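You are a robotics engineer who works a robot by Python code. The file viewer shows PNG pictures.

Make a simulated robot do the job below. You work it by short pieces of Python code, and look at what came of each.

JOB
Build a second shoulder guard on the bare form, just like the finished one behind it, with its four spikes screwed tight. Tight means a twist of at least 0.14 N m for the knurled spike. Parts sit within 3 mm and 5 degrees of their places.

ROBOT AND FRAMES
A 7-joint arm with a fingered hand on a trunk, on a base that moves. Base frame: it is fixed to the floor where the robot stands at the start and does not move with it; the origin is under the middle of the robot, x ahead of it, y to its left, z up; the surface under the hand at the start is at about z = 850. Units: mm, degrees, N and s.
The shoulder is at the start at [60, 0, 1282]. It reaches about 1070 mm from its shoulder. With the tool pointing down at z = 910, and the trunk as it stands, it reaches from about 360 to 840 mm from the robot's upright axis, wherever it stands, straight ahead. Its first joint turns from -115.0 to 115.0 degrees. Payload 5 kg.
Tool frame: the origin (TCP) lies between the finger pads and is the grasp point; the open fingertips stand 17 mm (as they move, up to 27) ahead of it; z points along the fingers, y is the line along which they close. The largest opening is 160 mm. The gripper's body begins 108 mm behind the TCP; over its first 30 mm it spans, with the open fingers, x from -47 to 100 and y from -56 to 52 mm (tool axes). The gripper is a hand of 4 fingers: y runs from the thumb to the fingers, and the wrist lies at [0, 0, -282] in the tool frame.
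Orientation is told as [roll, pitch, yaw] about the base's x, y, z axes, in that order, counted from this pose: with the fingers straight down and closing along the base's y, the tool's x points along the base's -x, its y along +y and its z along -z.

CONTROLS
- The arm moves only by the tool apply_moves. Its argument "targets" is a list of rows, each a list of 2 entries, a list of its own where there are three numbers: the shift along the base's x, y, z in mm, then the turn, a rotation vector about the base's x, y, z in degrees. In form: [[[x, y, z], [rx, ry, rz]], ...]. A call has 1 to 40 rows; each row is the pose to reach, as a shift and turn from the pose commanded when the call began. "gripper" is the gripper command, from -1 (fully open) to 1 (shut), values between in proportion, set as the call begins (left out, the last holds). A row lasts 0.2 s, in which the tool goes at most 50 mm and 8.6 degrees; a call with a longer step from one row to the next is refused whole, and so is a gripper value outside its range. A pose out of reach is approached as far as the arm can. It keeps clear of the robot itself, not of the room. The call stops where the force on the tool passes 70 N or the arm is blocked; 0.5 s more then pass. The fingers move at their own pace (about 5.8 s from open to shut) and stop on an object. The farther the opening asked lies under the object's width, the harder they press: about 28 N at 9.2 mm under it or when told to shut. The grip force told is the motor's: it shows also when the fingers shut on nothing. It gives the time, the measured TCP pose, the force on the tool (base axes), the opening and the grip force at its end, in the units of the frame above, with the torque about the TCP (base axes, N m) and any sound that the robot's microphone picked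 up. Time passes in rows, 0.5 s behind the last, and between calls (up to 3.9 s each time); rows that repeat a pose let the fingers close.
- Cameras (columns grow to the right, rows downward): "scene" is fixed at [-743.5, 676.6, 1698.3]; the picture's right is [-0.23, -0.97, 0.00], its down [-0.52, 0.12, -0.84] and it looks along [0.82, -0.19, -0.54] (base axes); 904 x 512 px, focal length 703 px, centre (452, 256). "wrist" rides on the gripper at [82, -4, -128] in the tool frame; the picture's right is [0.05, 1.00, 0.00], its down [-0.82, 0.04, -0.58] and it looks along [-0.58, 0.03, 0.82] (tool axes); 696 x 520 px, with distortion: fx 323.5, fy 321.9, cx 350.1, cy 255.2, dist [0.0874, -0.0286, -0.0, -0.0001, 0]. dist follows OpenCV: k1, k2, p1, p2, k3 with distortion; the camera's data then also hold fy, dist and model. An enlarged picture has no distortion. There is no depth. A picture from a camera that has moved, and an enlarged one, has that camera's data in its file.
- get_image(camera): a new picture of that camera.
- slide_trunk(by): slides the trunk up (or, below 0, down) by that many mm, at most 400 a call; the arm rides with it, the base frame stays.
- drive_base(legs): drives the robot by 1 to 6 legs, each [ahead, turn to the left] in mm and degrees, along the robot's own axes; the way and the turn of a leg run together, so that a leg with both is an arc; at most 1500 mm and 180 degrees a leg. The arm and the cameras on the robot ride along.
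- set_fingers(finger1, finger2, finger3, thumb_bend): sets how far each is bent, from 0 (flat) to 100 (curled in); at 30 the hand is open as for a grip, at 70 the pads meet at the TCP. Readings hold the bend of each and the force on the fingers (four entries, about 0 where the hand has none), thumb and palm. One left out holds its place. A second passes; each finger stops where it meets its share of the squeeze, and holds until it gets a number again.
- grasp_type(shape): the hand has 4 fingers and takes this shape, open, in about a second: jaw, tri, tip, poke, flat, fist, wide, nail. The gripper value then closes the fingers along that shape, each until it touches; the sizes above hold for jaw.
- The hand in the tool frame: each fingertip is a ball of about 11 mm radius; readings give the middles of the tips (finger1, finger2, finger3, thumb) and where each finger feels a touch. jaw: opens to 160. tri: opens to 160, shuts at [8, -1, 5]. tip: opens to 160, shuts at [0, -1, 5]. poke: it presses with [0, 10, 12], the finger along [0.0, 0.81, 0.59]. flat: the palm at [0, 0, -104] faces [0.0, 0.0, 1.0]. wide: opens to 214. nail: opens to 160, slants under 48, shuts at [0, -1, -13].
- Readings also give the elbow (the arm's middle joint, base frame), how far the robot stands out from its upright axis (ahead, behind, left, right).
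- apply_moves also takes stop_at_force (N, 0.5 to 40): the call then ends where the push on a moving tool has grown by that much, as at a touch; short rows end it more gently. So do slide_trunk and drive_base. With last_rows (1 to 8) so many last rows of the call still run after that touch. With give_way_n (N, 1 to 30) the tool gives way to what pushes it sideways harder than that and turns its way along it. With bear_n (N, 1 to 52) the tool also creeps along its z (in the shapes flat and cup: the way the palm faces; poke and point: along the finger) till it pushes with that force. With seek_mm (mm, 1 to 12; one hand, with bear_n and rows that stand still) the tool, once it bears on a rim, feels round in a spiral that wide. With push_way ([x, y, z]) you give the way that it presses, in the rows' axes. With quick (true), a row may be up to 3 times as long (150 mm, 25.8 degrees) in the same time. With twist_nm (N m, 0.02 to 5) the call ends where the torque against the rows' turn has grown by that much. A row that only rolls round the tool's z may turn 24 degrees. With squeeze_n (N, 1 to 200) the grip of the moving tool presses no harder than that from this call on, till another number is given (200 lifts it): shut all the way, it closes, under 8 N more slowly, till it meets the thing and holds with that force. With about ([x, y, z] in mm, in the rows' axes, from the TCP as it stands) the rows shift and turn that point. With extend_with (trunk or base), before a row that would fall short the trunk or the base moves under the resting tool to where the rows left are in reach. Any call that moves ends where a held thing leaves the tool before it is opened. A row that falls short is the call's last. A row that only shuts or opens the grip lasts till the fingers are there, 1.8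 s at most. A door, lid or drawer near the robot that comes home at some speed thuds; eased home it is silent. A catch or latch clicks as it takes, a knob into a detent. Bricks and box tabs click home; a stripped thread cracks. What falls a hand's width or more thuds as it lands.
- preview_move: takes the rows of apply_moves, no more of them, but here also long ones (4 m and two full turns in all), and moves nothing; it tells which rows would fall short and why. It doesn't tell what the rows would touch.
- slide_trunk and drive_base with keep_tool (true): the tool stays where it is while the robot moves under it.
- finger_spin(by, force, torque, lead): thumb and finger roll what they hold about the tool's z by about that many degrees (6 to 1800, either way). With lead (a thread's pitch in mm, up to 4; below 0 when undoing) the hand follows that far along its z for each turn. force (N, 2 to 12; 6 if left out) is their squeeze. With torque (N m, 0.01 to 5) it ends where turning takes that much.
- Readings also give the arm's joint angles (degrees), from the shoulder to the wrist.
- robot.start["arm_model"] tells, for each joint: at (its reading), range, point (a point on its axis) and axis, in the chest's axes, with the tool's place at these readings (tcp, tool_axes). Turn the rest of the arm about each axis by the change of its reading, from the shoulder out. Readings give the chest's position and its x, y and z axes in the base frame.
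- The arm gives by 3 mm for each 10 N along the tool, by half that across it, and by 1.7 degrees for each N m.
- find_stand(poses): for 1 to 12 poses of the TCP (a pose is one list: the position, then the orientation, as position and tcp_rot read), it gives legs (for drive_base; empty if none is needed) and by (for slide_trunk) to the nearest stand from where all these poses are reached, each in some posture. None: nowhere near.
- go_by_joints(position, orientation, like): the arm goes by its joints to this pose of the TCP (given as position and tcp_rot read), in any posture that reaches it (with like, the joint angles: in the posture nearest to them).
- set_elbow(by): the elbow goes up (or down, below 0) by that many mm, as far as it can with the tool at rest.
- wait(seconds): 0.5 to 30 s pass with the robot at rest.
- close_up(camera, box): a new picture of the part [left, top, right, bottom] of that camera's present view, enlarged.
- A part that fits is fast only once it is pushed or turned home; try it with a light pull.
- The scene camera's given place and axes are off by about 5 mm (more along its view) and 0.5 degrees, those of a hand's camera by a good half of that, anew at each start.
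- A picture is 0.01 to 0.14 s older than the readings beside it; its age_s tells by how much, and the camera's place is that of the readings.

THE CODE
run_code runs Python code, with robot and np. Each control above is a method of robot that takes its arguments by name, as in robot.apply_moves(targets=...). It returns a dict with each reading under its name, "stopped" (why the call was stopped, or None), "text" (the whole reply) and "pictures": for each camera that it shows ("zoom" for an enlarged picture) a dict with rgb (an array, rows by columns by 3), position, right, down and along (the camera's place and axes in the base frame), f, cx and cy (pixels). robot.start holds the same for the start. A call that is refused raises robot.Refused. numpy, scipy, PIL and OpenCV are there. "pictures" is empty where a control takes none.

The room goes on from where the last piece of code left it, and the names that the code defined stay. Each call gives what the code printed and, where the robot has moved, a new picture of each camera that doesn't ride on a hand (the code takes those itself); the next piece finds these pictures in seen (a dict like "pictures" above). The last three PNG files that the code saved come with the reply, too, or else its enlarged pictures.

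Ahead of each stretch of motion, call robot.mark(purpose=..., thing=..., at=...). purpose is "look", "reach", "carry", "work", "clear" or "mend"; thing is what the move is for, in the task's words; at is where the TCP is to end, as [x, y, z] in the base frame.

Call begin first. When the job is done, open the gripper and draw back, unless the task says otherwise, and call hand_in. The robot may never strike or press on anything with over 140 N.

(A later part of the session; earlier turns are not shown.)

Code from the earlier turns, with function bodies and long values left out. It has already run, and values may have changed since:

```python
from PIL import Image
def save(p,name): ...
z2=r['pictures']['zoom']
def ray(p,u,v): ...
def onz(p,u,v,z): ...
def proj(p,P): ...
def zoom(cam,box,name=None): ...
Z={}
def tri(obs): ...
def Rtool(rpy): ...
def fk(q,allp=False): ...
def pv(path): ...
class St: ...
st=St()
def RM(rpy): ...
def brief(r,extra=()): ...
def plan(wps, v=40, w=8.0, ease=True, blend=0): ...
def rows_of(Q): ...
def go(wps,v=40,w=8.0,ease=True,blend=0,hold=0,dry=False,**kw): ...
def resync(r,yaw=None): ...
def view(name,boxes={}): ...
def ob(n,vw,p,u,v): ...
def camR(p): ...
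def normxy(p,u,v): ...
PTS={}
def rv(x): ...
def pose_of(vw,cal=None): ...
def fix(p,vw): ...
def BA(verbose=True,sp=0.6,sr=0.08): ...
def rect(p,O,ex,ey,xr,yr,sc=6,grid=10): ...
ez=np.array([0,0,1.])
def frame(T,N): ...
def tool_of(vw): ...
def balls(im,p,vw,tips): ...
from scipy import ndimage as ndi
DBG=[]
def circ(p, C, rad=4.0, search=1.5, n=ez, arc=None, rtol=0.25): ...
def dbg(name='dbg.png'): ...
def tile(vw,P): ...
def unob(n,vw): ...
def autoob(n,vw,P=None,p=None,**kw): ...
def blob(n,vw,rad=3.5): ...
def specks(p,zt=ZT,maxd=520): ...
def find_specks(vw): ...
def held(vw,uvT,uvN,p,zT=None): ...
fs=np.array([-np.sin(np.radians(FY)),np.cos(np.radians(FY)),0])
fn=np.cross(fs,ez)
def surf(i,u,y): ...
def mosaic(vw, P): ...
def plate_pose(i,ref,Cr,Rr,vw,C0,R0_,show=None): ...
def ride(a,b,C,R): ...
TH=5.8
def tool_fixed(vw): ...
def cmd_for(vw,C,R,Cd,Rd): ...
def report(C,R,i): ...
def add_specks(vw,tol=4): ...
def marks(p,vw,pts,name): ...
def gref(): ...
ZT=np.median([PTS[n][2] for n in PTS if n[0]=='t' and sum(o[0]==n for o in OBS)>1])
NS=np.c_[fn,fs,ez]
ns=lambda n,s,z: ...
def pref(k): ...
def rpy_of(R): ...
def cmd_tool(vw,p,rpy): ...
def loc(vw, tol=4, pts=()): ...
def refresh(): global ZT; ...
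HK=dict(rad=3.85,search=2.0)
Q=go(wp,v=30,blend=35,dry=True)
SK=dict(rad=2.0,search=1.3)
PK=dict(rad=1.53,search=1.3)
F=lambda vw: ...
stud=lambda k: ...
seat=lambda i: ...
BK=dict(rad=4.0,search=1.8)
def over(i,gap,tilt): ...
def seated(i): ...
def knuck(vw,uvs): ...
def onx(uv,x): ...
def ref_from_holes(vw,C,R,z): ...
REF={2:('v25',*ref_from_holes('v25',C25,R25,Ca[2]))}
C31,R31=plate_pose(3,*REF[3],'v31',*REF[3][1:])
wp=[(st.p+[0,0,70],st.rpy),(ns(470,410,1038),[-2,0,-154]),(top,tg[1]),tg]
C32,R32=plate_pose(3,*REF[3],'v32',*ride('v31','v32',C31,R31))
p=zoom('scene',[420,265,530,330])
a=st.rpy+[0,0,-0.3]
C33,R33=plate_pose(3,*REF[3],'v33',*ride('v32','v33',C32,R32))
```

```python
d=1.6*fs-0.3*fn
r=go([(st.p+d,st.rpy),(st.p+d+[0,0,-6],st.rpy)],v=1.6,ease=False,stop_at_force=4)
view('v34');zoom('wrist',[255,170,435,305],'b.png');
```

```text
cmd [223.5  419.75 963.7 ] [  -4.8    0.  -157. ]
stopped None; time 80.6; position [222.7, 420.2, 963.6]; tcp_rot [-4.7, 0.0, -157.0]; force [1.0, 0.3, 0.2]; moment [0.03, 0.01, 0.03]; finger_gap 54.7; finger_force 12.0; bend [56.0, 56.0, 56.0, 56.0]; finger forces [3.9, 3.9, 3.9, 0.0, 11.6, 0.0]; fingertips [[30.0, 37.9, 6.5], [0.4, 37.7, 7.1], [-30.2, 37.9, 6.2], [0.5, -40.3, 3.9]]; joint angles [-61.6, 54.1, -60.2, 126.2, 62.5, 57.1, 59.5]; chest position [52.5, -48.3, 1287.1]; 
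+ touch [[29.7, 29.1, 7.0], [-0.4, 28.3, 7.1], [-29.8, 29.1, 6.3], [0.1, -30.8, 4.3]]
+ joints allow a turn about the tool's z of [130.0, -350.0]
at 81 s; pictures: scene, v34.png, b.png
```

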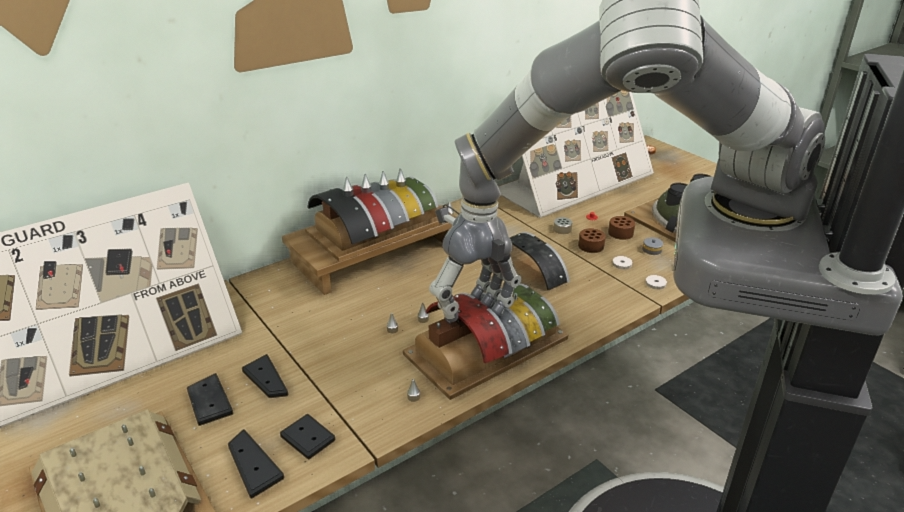

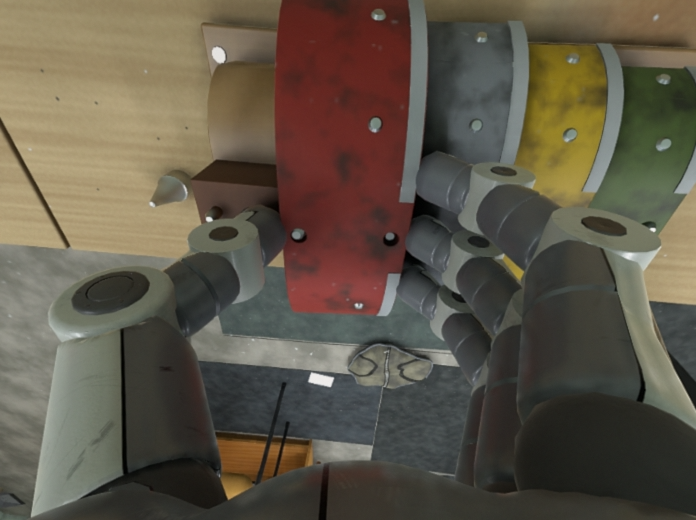

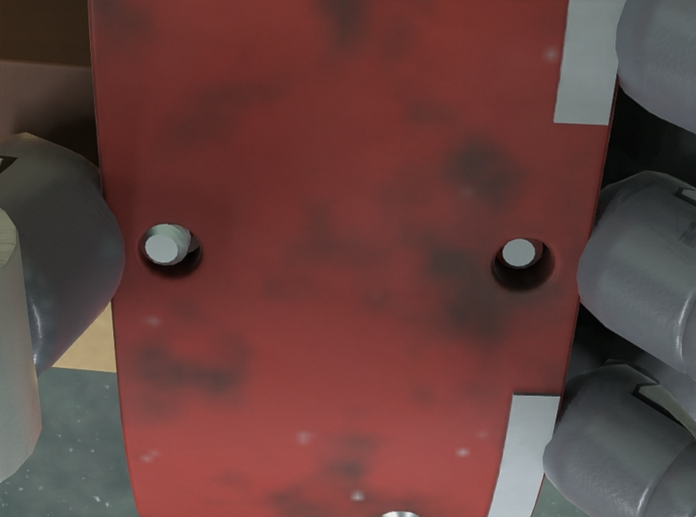

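```python
robot.mark(purpose='clear',thing='red plate',at=[223,420,1006])
r=go([(st.p,st.rpy)],ease=False,gripper=0.17)
```

```text
cmd [223.5  419.75 963.7 ] [  -4.8    0.  -157. ]
stopped None; time 81.5; position [222.6, 420.3, 963.8]; tcp_rot [-4.7, 0.0, -157.0]; force [0.8, -0.6, 0.1]; moment [0.02, -0.02, -0.02]; finger_gap 65.2; finger_force 0.0; bend [54.0, 54.0, 54.0, 54.0]; finger forces [0.0, 0.0, 0.0, 0.1, 0.0, 0.0]; fingertips [[29.7, 43.6, 6.6], [-0.4, 43.1, 7.0], [-29.4, 42.7, 6.6], [0.5, -46.2, 3.7]]; joint angles [-61.6, 54.0, -60.2, 126.2, 62.5, 57.1, 59.5]; chest position [52.5, -48.4, 1287.1]; 
+ mean force [0.14, 0.29, -0.24]
+ joints allow a turn about the tool's z of [130.0, -350.0]
at 82 s; pictures: scene
```

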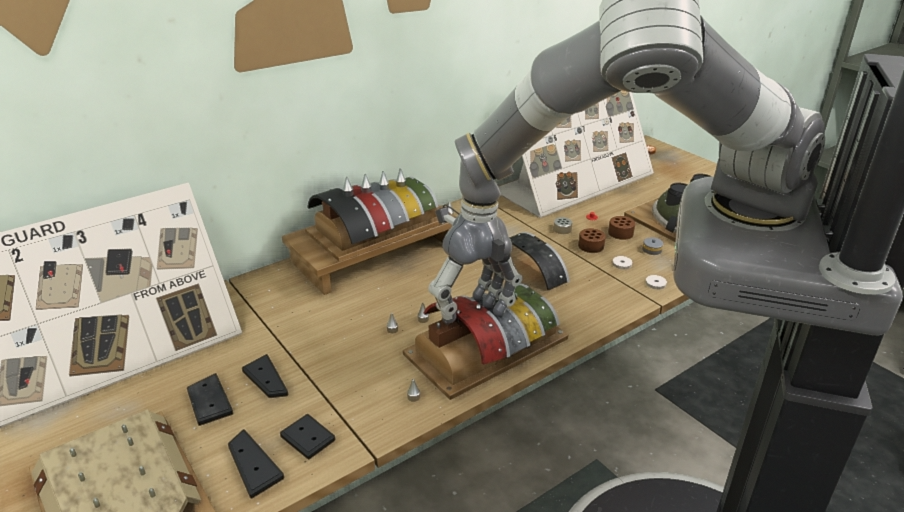

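```python
view('v35');loc('v35',pts=[(PTS['s3'],SK),(PTS['s4'],SK),(PTS['bHf'],BK)]);DBG.clear()
C_,R_=plate_pose(3,*REF[3],'v35',*seated(3));report(C_,R_,3)
assert abs(C_[2]-seated(3)[0][2])<1.5
r=go([(st.p+[0,0,42],st.rpy)],v=25)
Ck,Rk=pref('k');yk=frame(PTS['kT'],PTS['kN'])[3]-180;print(Ck,yk)
robot.mark(purpose='reach',thing='black plate',at=[float(x) for x in Ck+[0,0,5]])
wp=[(ns(505,50,1002),[0,0,yk]),(Ck+[0,0,48],[0,0,yk])]
Q=go(wp,v=38,blend=40,dry=True)
assert 'every row' in robot.preview_move(targets=rows_of(Q))['text']
r=go(wp,v=38,blend=40,gripper=-0.08)
```

```text
v35 n 12 med 0.16 corr [ 0.4  -0.39 -0.63  0.03  0.   -0.07] tool n,s,z [368.51 297.94 962.93] [  -4.77   -0.05 -157.14]
patches 261 median res 1.12 C [222.6  419.96 954.72] rpy [10.02 -0.14 23.38]
hole 3 off n,s: -0.77 0.26 bottom over top -9.9, over seat 6.9
hole 4 off n,s: -1.08 -0.40 bottom over top -8.5, over seat 14.6
Traceback (most recent call last):
  File "code66", line 4, in <module>
    assert abs(C_[2]-seated(3)[0][2])<1.5
           ^^^^^^^^^^^^^^^^^^^^^^^^^^^^^^
AssertionError
at 82 s; pictures: v35.png
```

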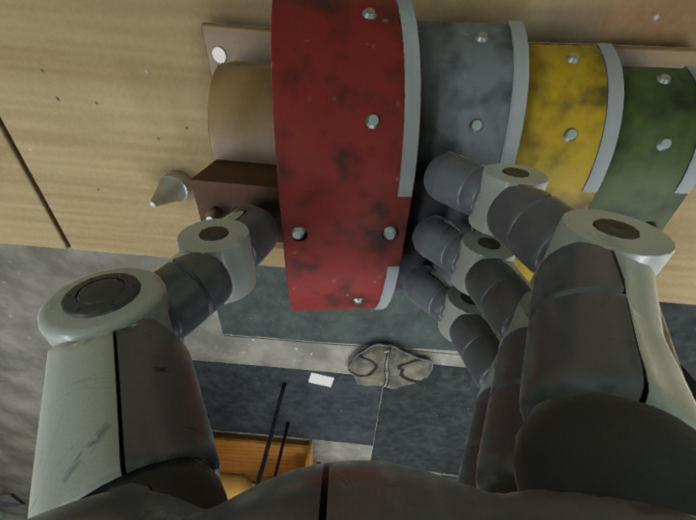

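```python
C35,R35=plate_pose(3,*REF[3],'v35',C_,R_);C35,R35=plate_pose(3,*REF[3],'v35',C35,R35);report(C35,R35,3)
t,R=tool_fixed('v35')
for y in (-30,30): print('edge',y,'top',R.T@(C35+R35@[0,y,0]-t),'bottom',R.T@(C35+R35@[0,y,-TH]-t))
zoom('wrist',[255,170,435,305],'b.png');zoom('scene',[420,285,530,365],'a.png');
```

```text
patches 462 median res 0.81 C [222.59 420.07 954.93] rpy [10.24  0.14 23.22]
patches 462 median res 0.81 C [222.59 420.07 954.93] rpy [10.24  0.14 23.22]
hole 3 off n,s: -0.83 0.40 bottom over top -9.7, over seat 7.0
hole 4 off n,s: -0.98 -0.29 bottom over top -8.2, over seat 14.8
edge -30 top [ 1.01 29.15 10.95] bottom [ 0.99 28.6  16.72]
edge 30 top [  0.66 -30.58   5.23] bottom [  0.64 -31.13  11.  ]
at 82 s; pictures: b.png, a.png
```

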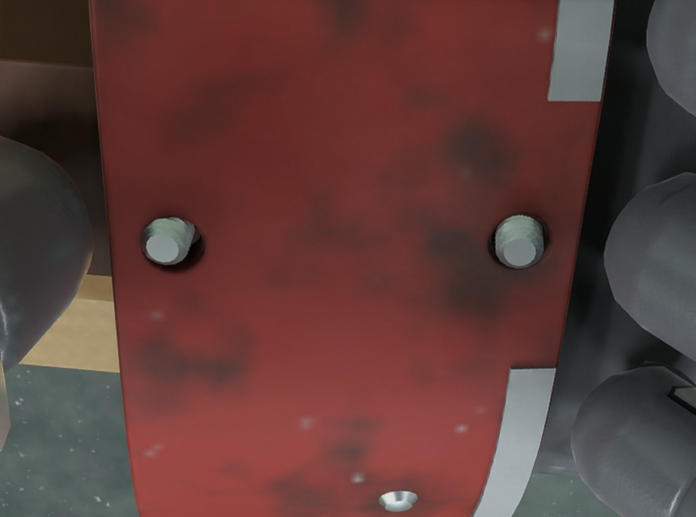

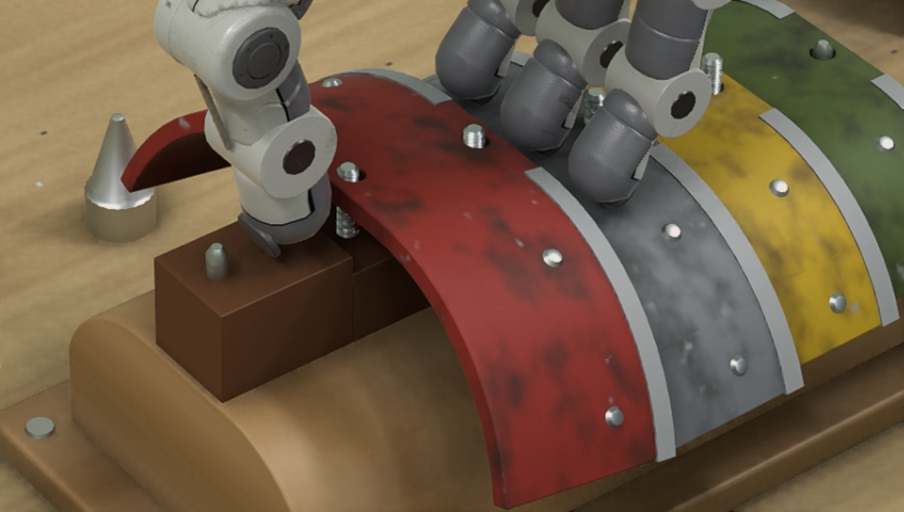

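```python
robot.mark(purpose='mend',thing='red plate',at=[223,420,968])
r=go([(st.p+[0,0,13],st.rpy)],v=10)
r=robot.set_fingers(thumb_bend=58.5);st.last=r;brief(r)
view('v36');loc('v36',pts=[(PTS['s3'],SK),(PTS['bHf'],BK)]);DBG.clear()
t,R=tool_fixed('v36');th=t+R@np.array(r['fingertips'][3]);print('thumb-corner',(th-(C35+R35@[0,30,0]))@NS,'thumb-stud',(th-stud(4))@NS)
zoom('scene',[420,285,530,365],'a.png');
```

```text
cmd [223.5  419.75 976.7 ] [  -4.8    0.  -157. ]
stopped None; time 82.4; position [221.2, 418.8, 977.2]; tcp_rot [-4.7, 0.0, -157.1]; force [-0.3, 1.1, -0.6]; moment [0.02, -0.01, 0.0]; finger_gap 65.5; finger_force 0.1; bend [54.0, 53.0, 54.0, 54.0]; finger forces [0.0, 0.0, 0.0, 0.1, 0.0, 0.0]; fingertips [[30.1, 42.4, 6.8], [-0.4, 43.1, 7.0], [-29.4, 42.7, 6.6], [0.5, -46.2, 3.7]]; joint angles [-62.7, 52.5, -61.8, 126.6, 60.2, 57.6, 60.6]; chest position [52.5, -48.3, 1287.1]; 
+ joints allow a turn about the tool's z of [130.0, -350.0]
stopped None; time 83.3; position [221.2, 418.8, 977.0]; tcp_rot [-4.7, 0.0, -157.0]; force [0.3, 0.0, 0.2]; moment [0.01, 0.02, -0.02]; finger_gap 71.0; finger_force 0.1; bend [54.0, 53.0, 54.0, 58.0]; finger forces [0.0, 0.1, 0.1, 0.0, 0.0, 0.0]; fingertips [[30.1, 42.4, 6.8], [-0.4, 43.1, 7.0], [-29.4, 42.7, 6.6], [-0.6, -37.0, 3.8]]; joint angles [-62.7, 52.6, -61.7, 126.5, 60.2, 57.7, 60.7]; chest position [52.5, -48.4, 1287.1]; 
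+ mean force [-0.42, 0.04, -0.28]
v36 n 11 med 0.11 corr [-0.38 -0.34 -0.67 -0.02  0.03  0.01] tool n,s,z [367.91 297.73 976.06] [  -4.76   -0.11 -157.14]
thumb-corner [-1.84  6.08 15.08] thumb-stud [-2.83 13.14 14.02]
at 83 s; pictures: scene, v36.png, a.png
```

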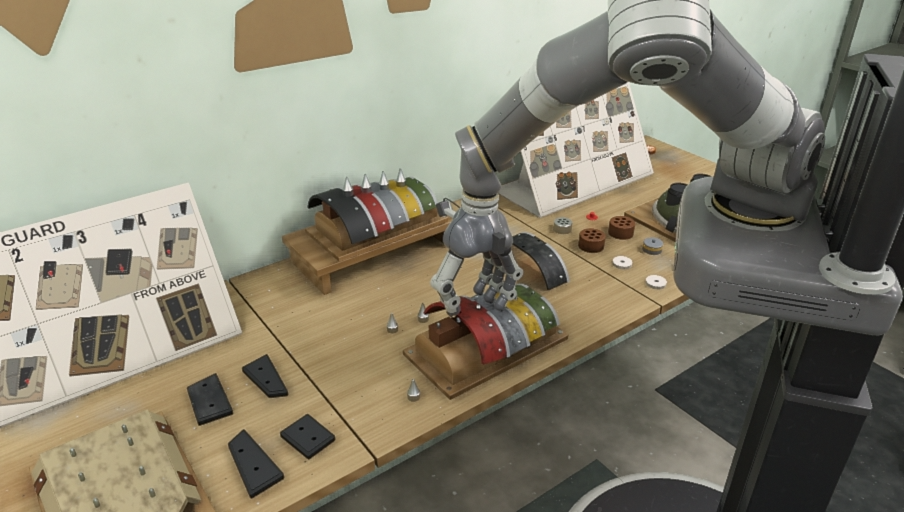

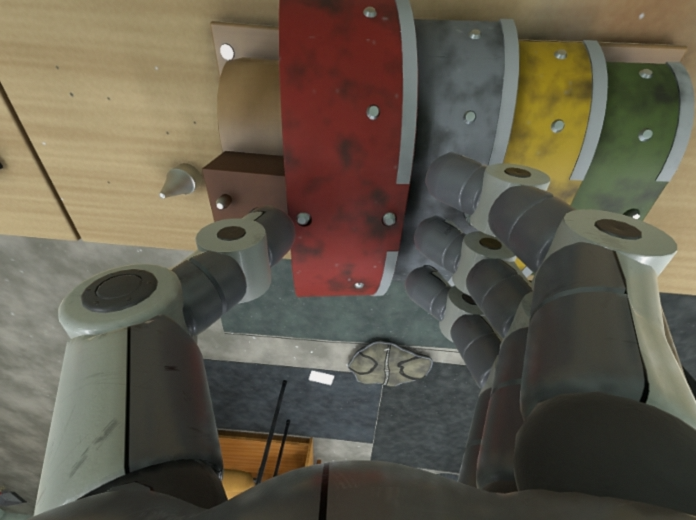

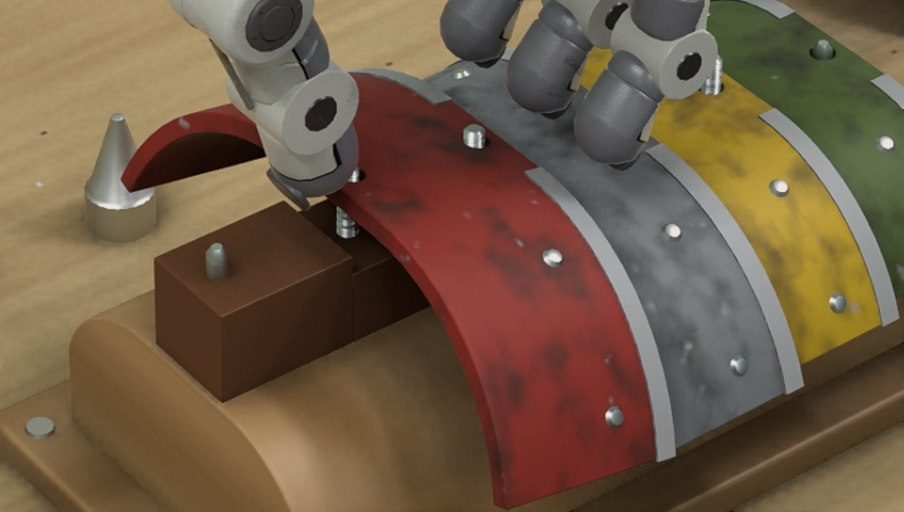

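```python
r=go([(st.p+[0,0,-9.5]+0.5*fn,st.rpy)],v=1.6,ease=False,stop_at_force=4)
view('v37');zoom('wrist',[255,160,435,295],'b.png');zoom('scene',[420,285,530,365],'a.png');
```

```text
cmd [223.96 419.95 967.2 ] [  -4.8    0.  -157. ]
stopped None; time 85.0; position [223.1, 418.9, 965.7]; tcp_rot [-4.9, 0.1, -157.1]; force [-0.5, 1.5, -0.2]; moment [0.04, -0.02, 0.0]; finger_gap 71.3; finger_force 0.7; bend [54.0, 53.0, 54.0, 57.0]; finger forces [0.0, 0.1, 0.0, 0.0, 1.8, 0.0]; fingertips [[30.1, 42.4, 6.8], [-0.4, 43.1, 7.0], [-29.4, 42.7, 6.6], [-0.6, -37.0, 3.8]]; joint angles [-61.7, 53.6, -60.4, 126.3, 62.0, 57.0, 59.6]; chest position [52.4, -48.2, 1287.1]; 
+ touch [None, None, None, [1.8, -26.2, 5.5]]
+ joints allow a turn about the tool's z of [130.0, -350.0]
at 85 s; pictures: scene, v37.png, b.png, a.png
```

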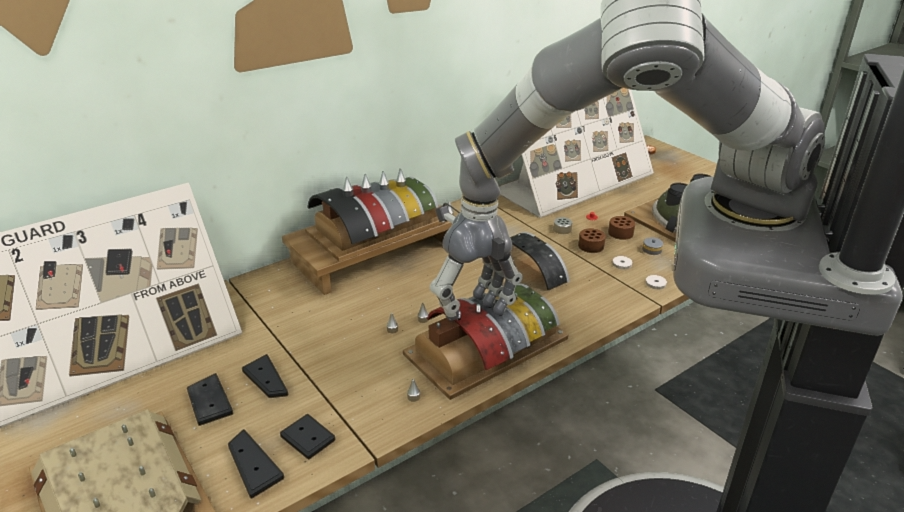

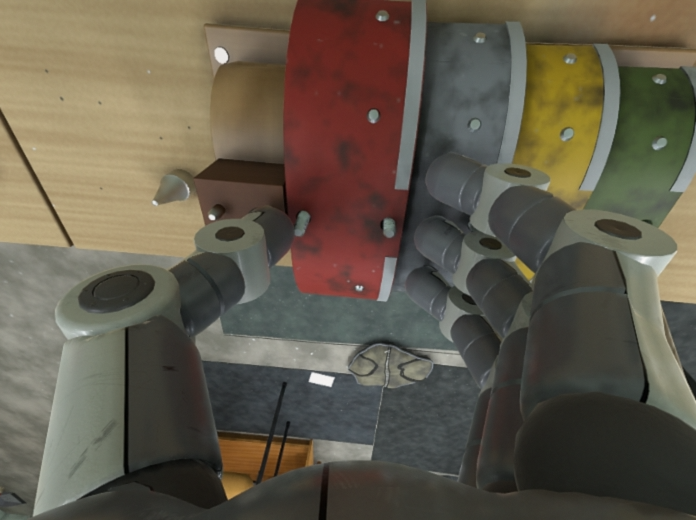

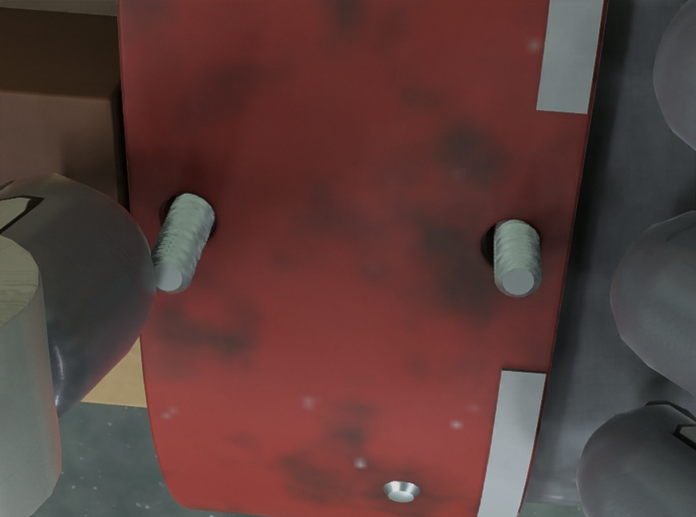

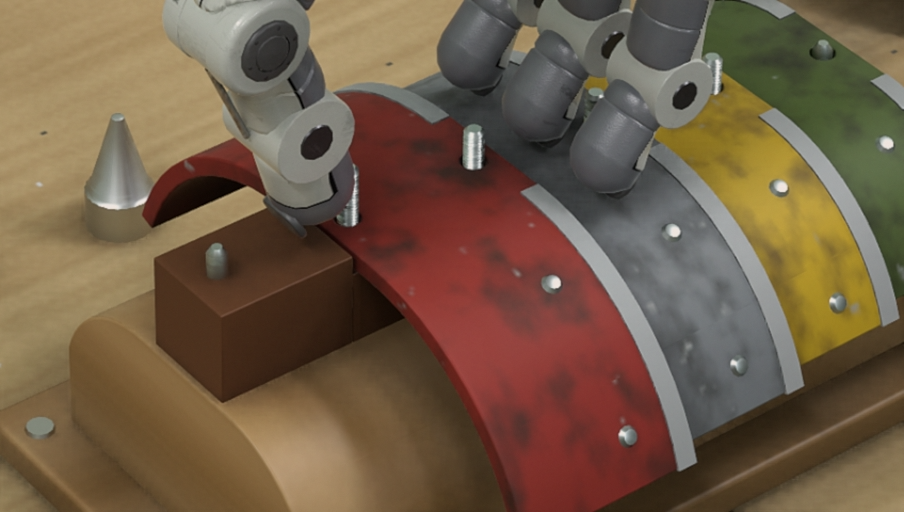

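```python
view('v37');loc('v37',pts=[(PTS['s3'],SK),(PTS['s4'],SK),(PTS['bHf'],BK)]);DBG.clear()
C_,R_=plate_pose(3,*REF[3],'v37',*seated(3));report(C_,R_,3)
assert abs(C_[2]-seated(3)[0][2])<1.5
robot.mark(purpose='clear',thing='red plate',at=[223,421,1002])
r=go([(st.p+[0,0,35]+1.5*fs,st.rpy)],v=25)
Ck,Rk=pref('k');yk=frame(PTS['kT'],PTS['kN'])[3]-180;print(Ck,yk)
robot.mark(purpose='reach',thing='black plate',at=[float(x) for x in Ck+[0,0,5]])
wp=[(ns(505,50,1000),[0,0,yk]),(Ck+[0,0,48],[0,0,yk])]
Q=go(wp,v=38,blend=40,dry=True)
assert 'every row' in robot.preview_move(targets=rows_of(Q))['text']
r=go(wp,v=38,blend=40,gripper=-0.08)
```

```text
v37 n 12 med 0.18 corr [ 0.82  0.2   0.01 -0.06  0.02 -0.1 ] tool n,s,z [368.86 297.85 965.68] [  -4.84   -0.05 -157.16]
patches 453 median res 0.7 C [222.15 421.14 944.44] rpy [ 0.01  0.24 23.14]
hole 3 off n,s: -0.84 0.69 bottom over top -16.4, over seat 0.4
hole 4 off n,s: -0.95 0.70 bottom over top -22.7, over seat 0.4
cmd [ 223.37  421.33 1002.2 ] [  -4.8    0.  -157. ]
stopped None; time 86.0; position [222.6, 420.6, 1001.3]; tcp_rot [-4.8, 0.1, -157.1]; force [0.3, 0.1, 0.6]; moment [-0.01, 0.0, 0.04]; finger_gap 70.1; finger_force 0.0; bend [54.0, 53.0, 54.0, 59.0]; finger forces [0.0, 0.1, 0.0, 0.0, 0.0, 0.1]; fingertips [[30.1, 42.4, 6.8], [-0.4, 43.1, 7.0], [-29.4, 42.7, 6.6], [0.3, -35.6, 5.7]]; joint angles [-64.4, 50.0, -64.6, 126.5, 55.5, 58.9, 63.2]; chest position [52.6, -48.5, 1287.1]; 
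+ joints allow a turn about the tool's z of [140.0, -340.0]
[486.66 212.98 906.21] -158.36136070764357
11 every row is in reach
fingertips at the last pose, as now bent (base frame): [[529.0, 183.0, 947.0], [501.0, 172.0, 946.0], [474.0, 160.0, 947.0], [472.0, 245.0, 948.0]]
cmd [486.66 212.98 954.21] [   0.      0.   -158.36]
stopped None; time 88.7; position [485.8, 212.0, 953.4]; tcp_rot [0.0, -0.3, -158.0]; force [-0.6, 0.2, 0.1]; moment [0.03, 0.0, -0.01]; finger_gap 86.5; finger_force 0.1; bend [49.0, 49.0, 49.0, 48.0]; finger forces [0.0, 0.0, 0.0, 0.0, 0.0, 0.0]; fingertips [[30.3, 52.5, 6.3], [-0.1, 52.8, 7.4], [-29.4, 52.6, 5.7], [-0.1, -56.1, 5.2]]; joint angles [-16.1, 56.1, -57.9, 120.4, 54.6, 56.7, 25.8]; chest position [52.7, -48.6, 1287.0]; 
+ joints allow a turn about the tool's z of [170.0, -300.0]
at 89 s; pictures: scene, v37.png
```

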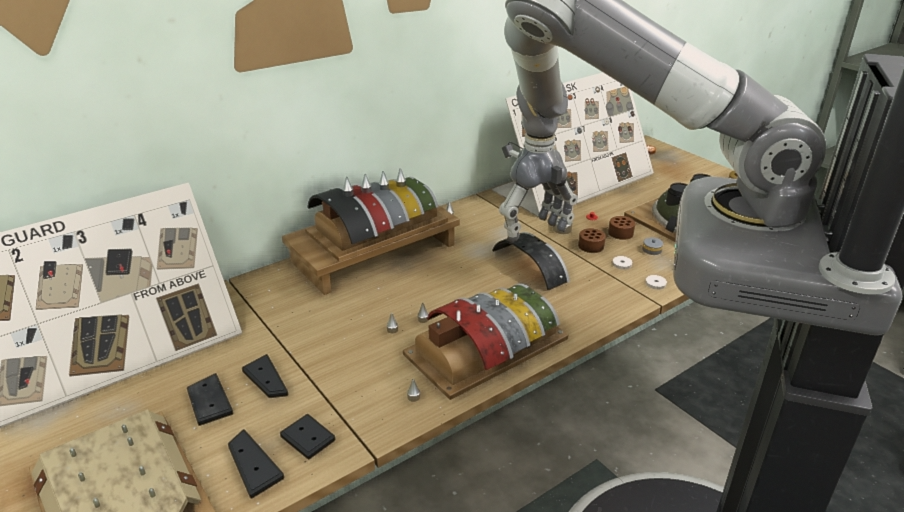

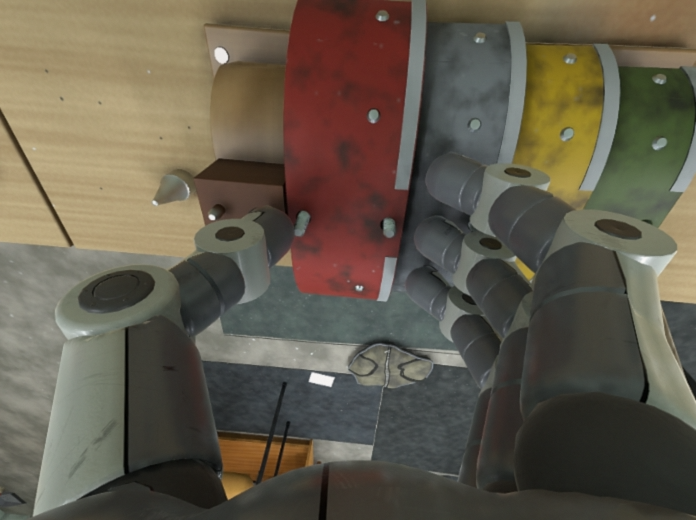

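```python
view('v38');loc('v38');Ck2,_=ref_from_holes('v38',Ck,Rk,Ck[2]);print(Ck2-Ck);assert np.linalg.norm(Ck2-Ck)<1.5
tg=cmd_tool('v38',Ck+[0,0,5.6],[0,0,yk])
r=go([tg],v=18,hold=1)
view('v39');loc('v39',pts=[(PTS['kT'],HK),(PTS['kN'],HK)]);DBG.clear()
REF[4]=('v39',*ref_from_holes('v39',Ck,Rk,Ck[2]));dbg()
t,R=tool_fixed('v39');L=R.T@(REF[4][1]-t);print(L)
assert abs(L[0])<3 and abs(L[1])<4 and abs(L[2]-5)<3
dz=5.2-L[2]
r=go([(st.p+[0,0,dz if abs(dz)>0.7 else 0],st.rpy)],v=5,ease=False,hold=6 if abs(dz)>0.7 else 0,gripper=1,squeeze_n=12)
```

```text
v38 n 22 med 0.18 corr [-0.16 -1.26 -0.09  0.01  0.12 -0.05] tool n,s,z [528.76   2.66 952.92] [  -0.06   -0.29 -158.18]
ref [486.55 213.03 906.21] 21.640780597235462 44.029954867622045
[-0.11  0.05  0.  ]
cmd [487.86 216.39 913.1 ] [   0.06    0.29 -158.54]
stopped None; time 89.8; position [488.6, 213.4, 913.5]; tcp_rot [0.3, 0.4, -158.6]; force [-0.6, -0.1, -0.5]; moment [0.04, 0.01, 0.0]; finger_gap 86.5; finger_force 0.1; bend [49.0, 49.0, 49.0, 48.0]; finger forces [0.0, 0.1, 0.1, 0.0, 0.0, 0.0]; fingertips [[30.3, 52.5, 6.3], [-0.1, 52.8, 7.4], [-29.4, 52.6, 5.7], [-0.1, -56.1, 5.2]]; joint angles [-13.9, 60.4, -53.7, 118.9, 61.1, 53.6, 24.6]; chest position [52.7, -48.4, 1287.0]; 
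+ joints allow a turn about the tool's z of [160.0, -310.0]
v39 n 18 med 0.24 corr [-0.61 -0.61  0.88  0.03  0.04 -0.01] tool n,s,z [532.5    5.5  912.45] [   0.31    0.18 -158.65]
ref [486.59 212.98 906.21] 21.597767986193595 43.97144301655975
[-1.38  0.14  6.24]
cmd [487.86 216.39 912.07] [   0.06    0.29 -158.54]
stopped None; time 91.6; position [488.0, 215.2, 911.3]; tcp_rot [0.3, 0.4, -158.6]; force [0.5, -0.9, -0.5]; moment [-0.01, 0.0, -0.01]; finger_gap 54.6; finger_force 12.0; bend [57.0, 57.0, 57.0, 56.0]; finger forces [3.3, 3.8, 3.5, 0.0, 10.5, 0.0]; fingertips [[30.1, 36.8, 7.0], [0.7, 35.7, 7.4], [-30.8, 37.2, 5.5], [0.1, -41.9, 5.1]]; joint angles [-13.9, 60.5, -53.5, 118.9, 61.5, 53.4, 24.5]; chest position [52.7, -48.4, 1287.0]; 
+ mean force [0.14, 0.1, 0.21]
+ touch [[30.5, 27.6, 6.3], [-0.3, 28.0, 6.7], [-29.9, 28.3, 6.6], [0.0, -31.7, 4.4]]
+ joints allow a turn about the tool's z of [160.0, -310.0]
at 92 s; pictures: scene, v38.png, v39.png, dbg.png
```

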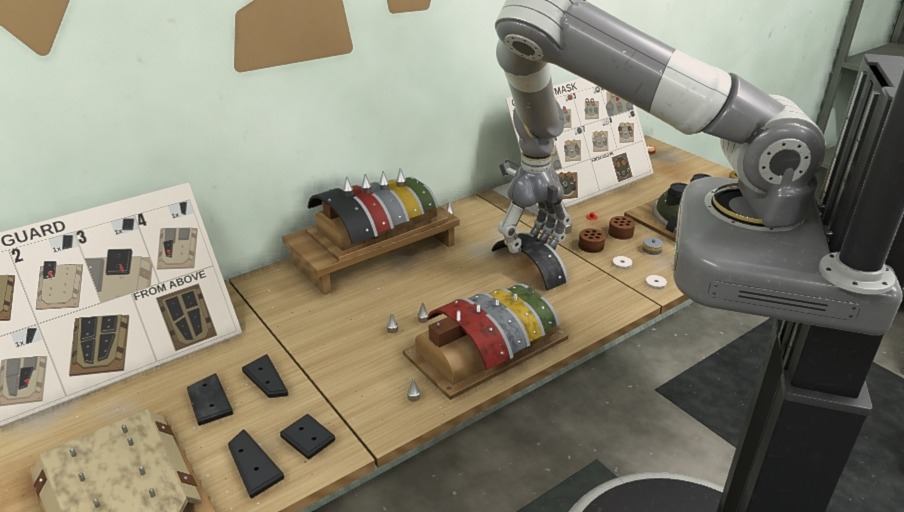

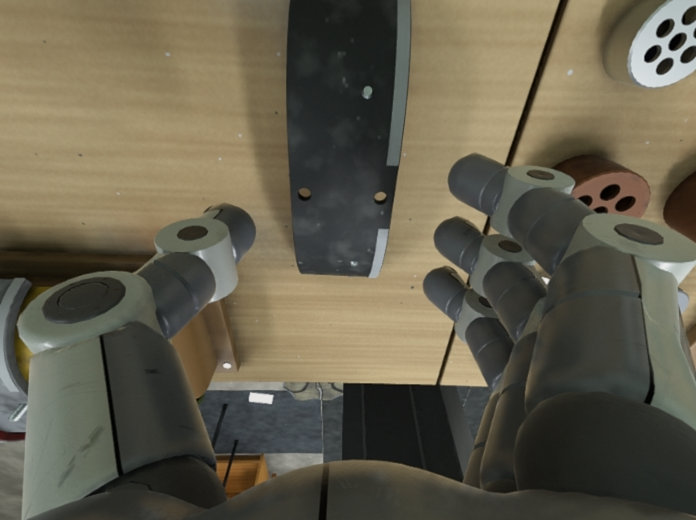

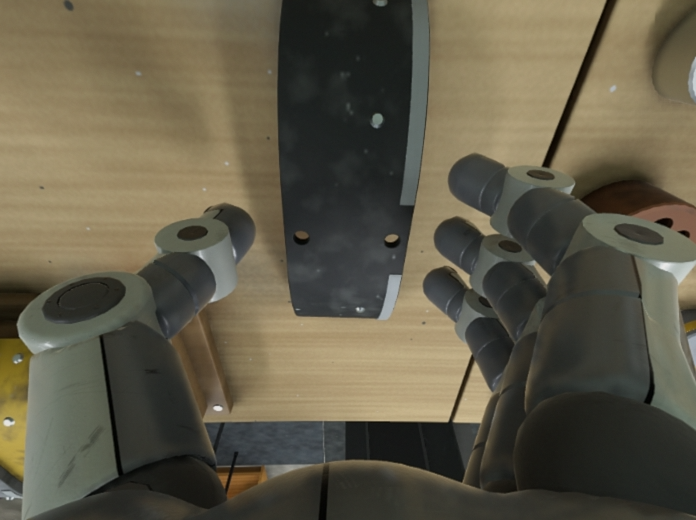

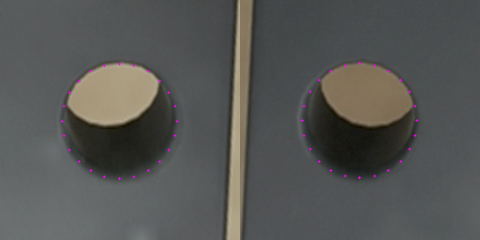

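```python
view('v40');loc('v40')
C40,R40=plate_pose(4,*REF[4],'v40',*REF[4][1:])
tg=cmd_for('v40',C40,R40,*over(4,6,-3));print(tg)
robot.mark(purpose='carry',thing='black plate',at=[float(x) for x in tg[0]-[0,0,14]])
top=tg[0].copy();top[2]=1042
wp=[(st.p+[0,0,75],st.rpy),(ns(480,130,1045),[0,0,-158]),(top,tg[1]),tg]
Q=go(wp,v=34,blend=35,dry=True)
assert 'every row' in robot.preview_move(targets=rows_of(Q))['text']
r=go(wp,v=34,w=7.5,blend=35,hold=1)
```

```text
v40 n 11 med 0.15 corr [-0.3  -1.81  0.62 -0.03  0.06 -0.04] tool n,s,z [532.2    5.9  910.94] [   0.26    0.28 -158.71]
patches 499 median res 0.32 C [485.5  215.39 906.63] rpy [ 0.15 -0.22 21.44]
(array([208.34, 462.74, 977.51]), array([   3.21,    0.07, -157.  ]))
17 every row is in reach
fingertips at the last pose, as now bent (base frame): [[250.0, 439.0, 972.0], [222.0, 427.0, 972.0], [194.0, 415.0, 972.0], [191.0, 500.0, 970.0]]
cmd [208.34 462.74 977.51] [   3.21    0.07 -157.  ]
stopped None; time 95.6; position [207.9, 461.2, 974.0]; tcp_rot [3.4, 0.3, -157.0]; force [-0.7, 0.1, -0.4]; moment [-0.04, -0.03, 0.01]; finger_gap 54.6; finger_force 12.5; bend [57.0, 57.0, 57.0, 56.0]; finger forces [3.8, 4.7, 3.4, 0.0, 11.9, 0.0]; fingertips [[30.1, 36.8, 7.0], [0.7, 35.7, 7.4], [-30.8, 37.2, 5.5], [0.1, -41.9, 5.1]]; joint angles [-67.0, 61.8, -65.0, 114.6, 48.7, 67.5, 74.2]; chest position [52.2, -49.5, 1289.5]; 
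+ touch [[30.2, 27.8, 6.4], [0.5, 27.7, 6.3], [-29.1, 28.3, 6.2], [0.1, -32.3, 3.1]]
+ joints allow a turn about the tool's z of [120.0, -340.0]
at 96 s; pictures: scene, v40.png
```

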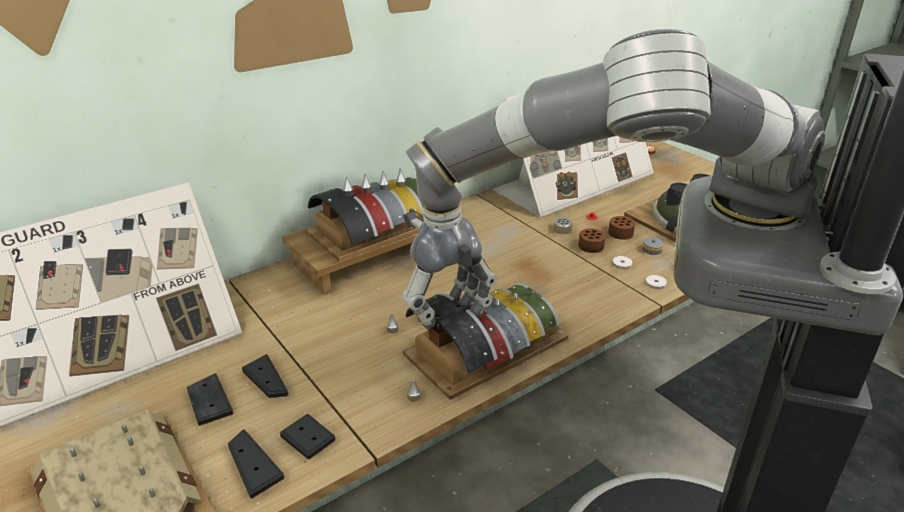

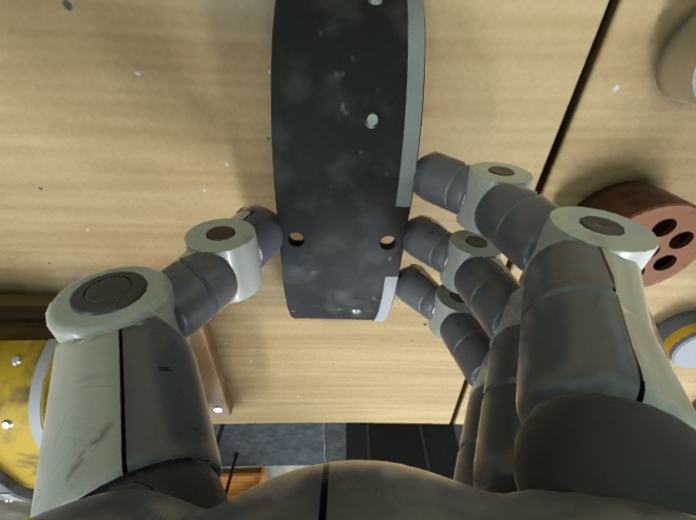

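```python
view('v41');loc('v41')
C41,R41=plate_pose(4,*REF[4],'v41',*ride('v40','v41',C40,R40));report(C41,R41,4)
p=zoom('scene',[400,275,510,340]);marks(p,'S',dict(T=C41-22*R41[:,1],N=C41+22*R41[:,1]),'a.png')
```

```text
v41 n 9 med 0.11 corr [-1.24  0.74  0.46  0.01  0.01 -0.06] tool n,s,z [372.24 342.53 974.97] [   3.27    0.1  -157.11]
patches 506 median res 0.49 C [206.56 461.98 970.62] rpy [-2.63  0.08 23.1 ]
hole 4 off n,s: 0.76 0.27 bottom over top 4.5, over seat 21.4
hole 5 off n,s: 0.63 0.30 bottom over top 9.8, over seat 19.4
T 478.0 244.8; N 315.8 323.7;
at 96 s; pictures: v41.png, a.png
```

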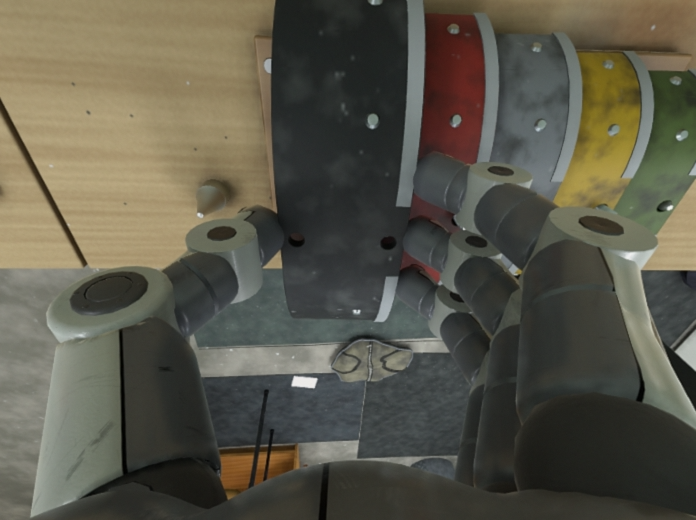

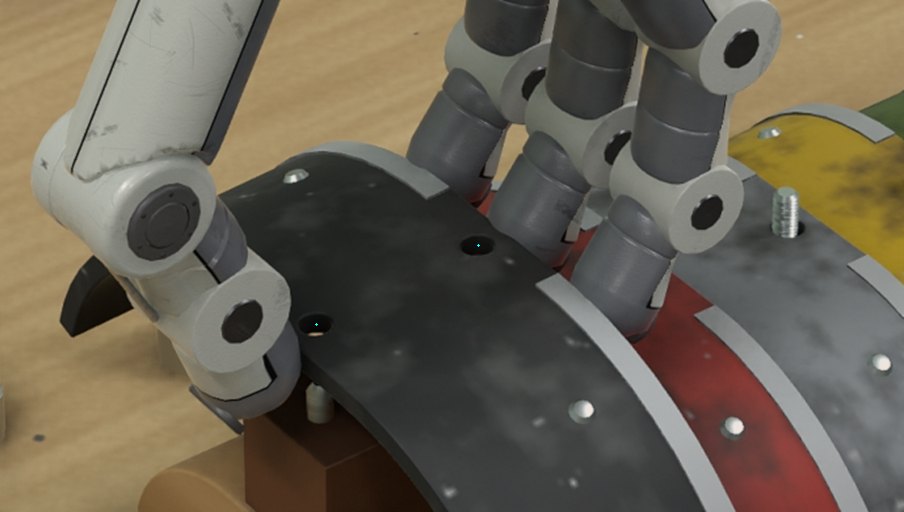

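```python
d=-0.3*fs-0.5*fn
r=go([(st.p+d+[0,0,-3],st.rpy),(st.p+d+[0,0,-13],st.rpy)],v=2,ease=False,stop_at_force=4)
view('v42');zoom('wrist',[255,170,435,305],'b.png');
```

```text
cmd [208.   462.27 964.51] [   3.21    0.07 -157.  ]
stopped None; time 97.3; position [208.2, 460.1, 963.7]; tcp_rot [3.4, 0.4, -157.0]; force [0.1, 0.7, -0.1]; moment [-0.02, 0.01, 0.01]; finger_gap 54.4; finger_force 12.0; bend [57.0, 57.0, 57.0, 56.0]; finger forces [3.9, 4.6, 4.0, 0.0, 12.3, 0.0]; fingertips [[30.1, 36.8, 7.0], [0.5, 35.6, 6.6], [-30.8, 37.2, 5.5], [0.1, -41.9, 5.1]]; joint angles [-66.5, 62.8, -63.9, 114.6, 50.4, 66.5, 73.9]; chest position [52.1, -49.4, 1289.5]; 
+ touch [[30.0, 27.8, 6.0], [-0.4, 27.4, 6.0], [-30.5, 28.3, 6.4], [-0.4, -32.4, 4.4]]
+ joints allow a turn about the tool's z of [120.0, -340.0]
at 97 s; pictures: scene, v42.png, b.png
```

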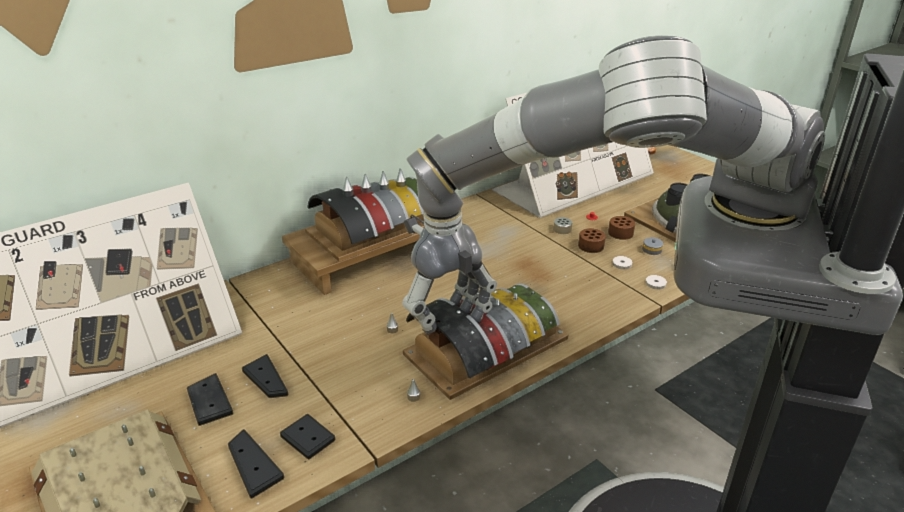

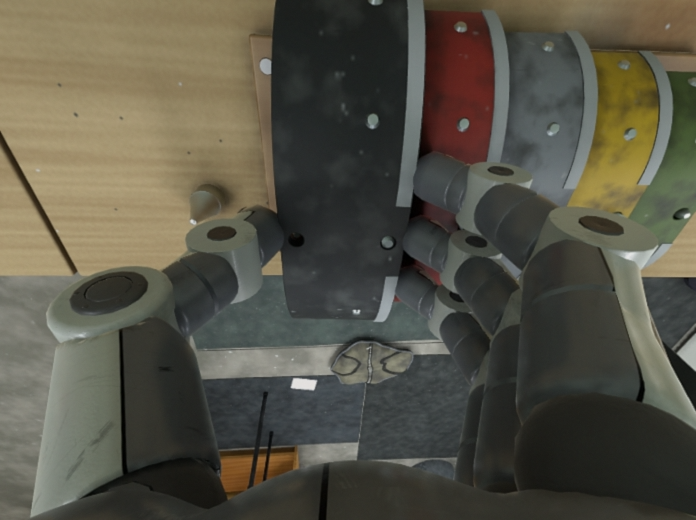

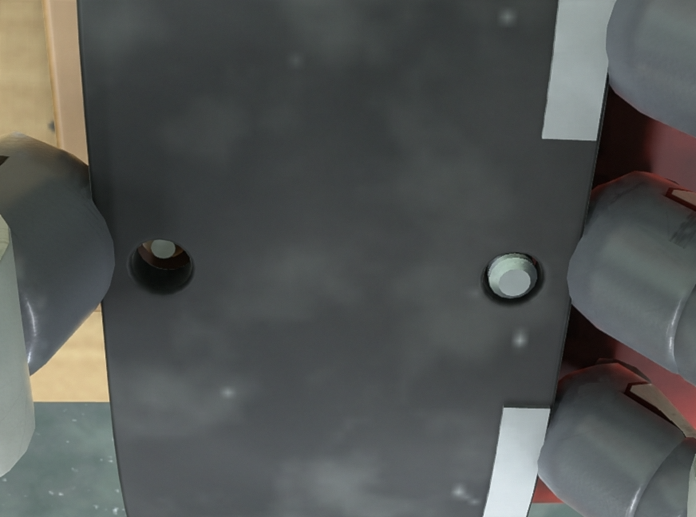

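```python
robot.mark(purpose='clear',thing='black plate',at=[208,462,1000])
r=go([(st.p,st.rpy)],ease=False,gripper=0.15)
```

```text
cmd [208.   462.27 964.51] [   3.21    0.07 -157.  ]
stopped None; time 98.5; position [208.0, 460.2, 964.0]; tcp_rot [3.3, 0.4, -157.0]; force [-0.4, -1.0, 1.4]; moment [0.0, -0.01, -0.02]; finger_gap 67.7; finger_force 0.1; bend [53.0, 53.0, 53.0, 53.0]; finger forces [0.1, 0.0, 0.1, 0.0, 0.0, 0.0]; fingertips [[30.0, 43.9, 7.0], [0.3, 44.9, 7.0], [-30.4, 43.6, 7.2], [0.2, -47.0, 4.1]]; joint angles [-66.6, 62.7, -63.9, 114.6, 50.4, 66.5, 73.9]; chest position [52.1, -49.4, 1289.5]; 
+ mean force [-0.07, 0.23, 0.01]
+ joints allow a turn about the tool's z of [120.0, -340.0]
at 99 s; pictures: scene
```

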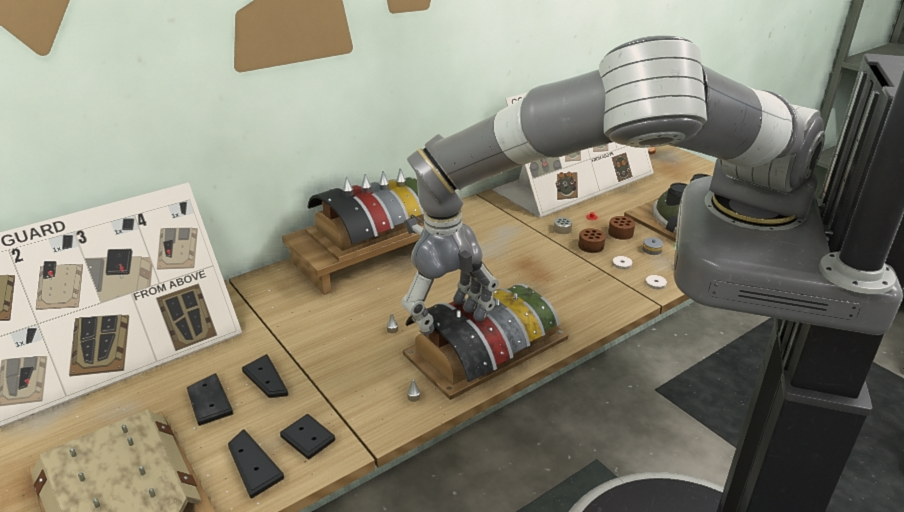

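```python
view('v43');loc('v43',pts=[(PTS['s4'],SK),(PTS['pinH'],PK)]);DBG.clear()
C_,R_=plate_pose(4,*REF[4],'v43',*seated(4));report(C_,R_,4)
spk={}
for n,L in dict(a=[(fix(Z['gy'],'S'),299.5,369),(F('v11'),385,77.5),(F('v12'),393,70.5)],b=[(fix(Z['gy'],'S'),467,314),(F('v11'),292.5,65.5),(F('v23'),203,150),(F('v25'),206,148)],c=[(fix(z2,'S'),170.5,403),(F('v30'),365.5,421),(F('v34'),152,204),(F('v41'),200,214)]).items():
    X,e=tri(L);vs=dict(a=['v11','v12','v16'],b=['v11','v22','v23','v25'],c=['v29','v30','v34','v41'])[n];obs=[L[0]]
    for vw in vs:
        p=tile(vw,X);uv,r_=circ(p,X,rad=2.0,search=1.8,rtol=0.4);obs.append((p,*uv))
    X,e=tri(obs);spk[n]=X;print(n,X,X@NS,e,r_)
dbg()
ims=[]
for vw,n in (('v30','c'),('v29','c')):
    B=spk[n].copy();B[2]=ZT;p=tile(vw,B+[0,0,20]);d=B-p['position'];d[2]=0;d/=np.linalg.norm(d)
    ims.append(rect(p,B,np.cross(d,ez),ez,(-20,20),(-15,50),sc=10,grid=5))
B=spk['b'].copy();B[2]=ZT;p=fix(Z['fh'],'S');d=B-p['position'];d[2]=0;d/=np.linalg.norm(d);ims.append(rect(p,B,np.cross(d,ez),ez,(-20,20),(-15,50),sc=10,grid=5))
Image.fromarray(np.hstack(ims)).save('a.png')
B=stud(4);p=tile('v6',B-[0,0,10]);d=B-p['position'];d[2]=0;d/=np.linalg.norm(d)
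im=rect(p,B-3*d,np.cross(d,ez),ez,(-6,6),(-25,2),sc=24,grid=0);Image.fromarray(im).save('b.png')
g=im[24*5:24*24,110:180].mean((1,2));g=g-ndi.gaussian_filter1d(g,30);f=np.abs(np.fft.rfft(g*np.hanning(len(g)),8192));fr=np.fft.rfftfreq(8192,1/24);print('pitch',1/fr[f.argmax()])
```

```text
v43 n 12 med 0.21 corr [ 1.27 -0.17 -1.08  0.05 -0.08 -0.06] tool n,s,z [371.09 342.11 963.49] [   3.26    0.2  -157.1 ]
patches 510 median res 0.5 C [205.92 460.64 950.57] rpy [ 0.03  0.04 23.09]
hole 4 off n,s: -0.36 -0.60 bottom over top -16.6, over seat 0.3
hole 5 off n,s: -0.48 -0.53 bottom over top -9.2, over seat 0.3
a [331.33 544.19 888.25] [518.02 370.93 888.25] [0.05, 0.14, 0.06, 0.08] 2.03
b [350.33 479.87 888.08] [510.3  304.3  888.08] [0.0, 0.06, 0.03, 0.03, 0.03] 1.97
c [139.13 538.42 887.82] [338.91 440.9  887.82] [0.27, 0.18, 0.22, 0.46, 0.25] 1.97
pitch 0.9980506822612085
at 99 s; pictures: dbg.png, a.png, b.png
```

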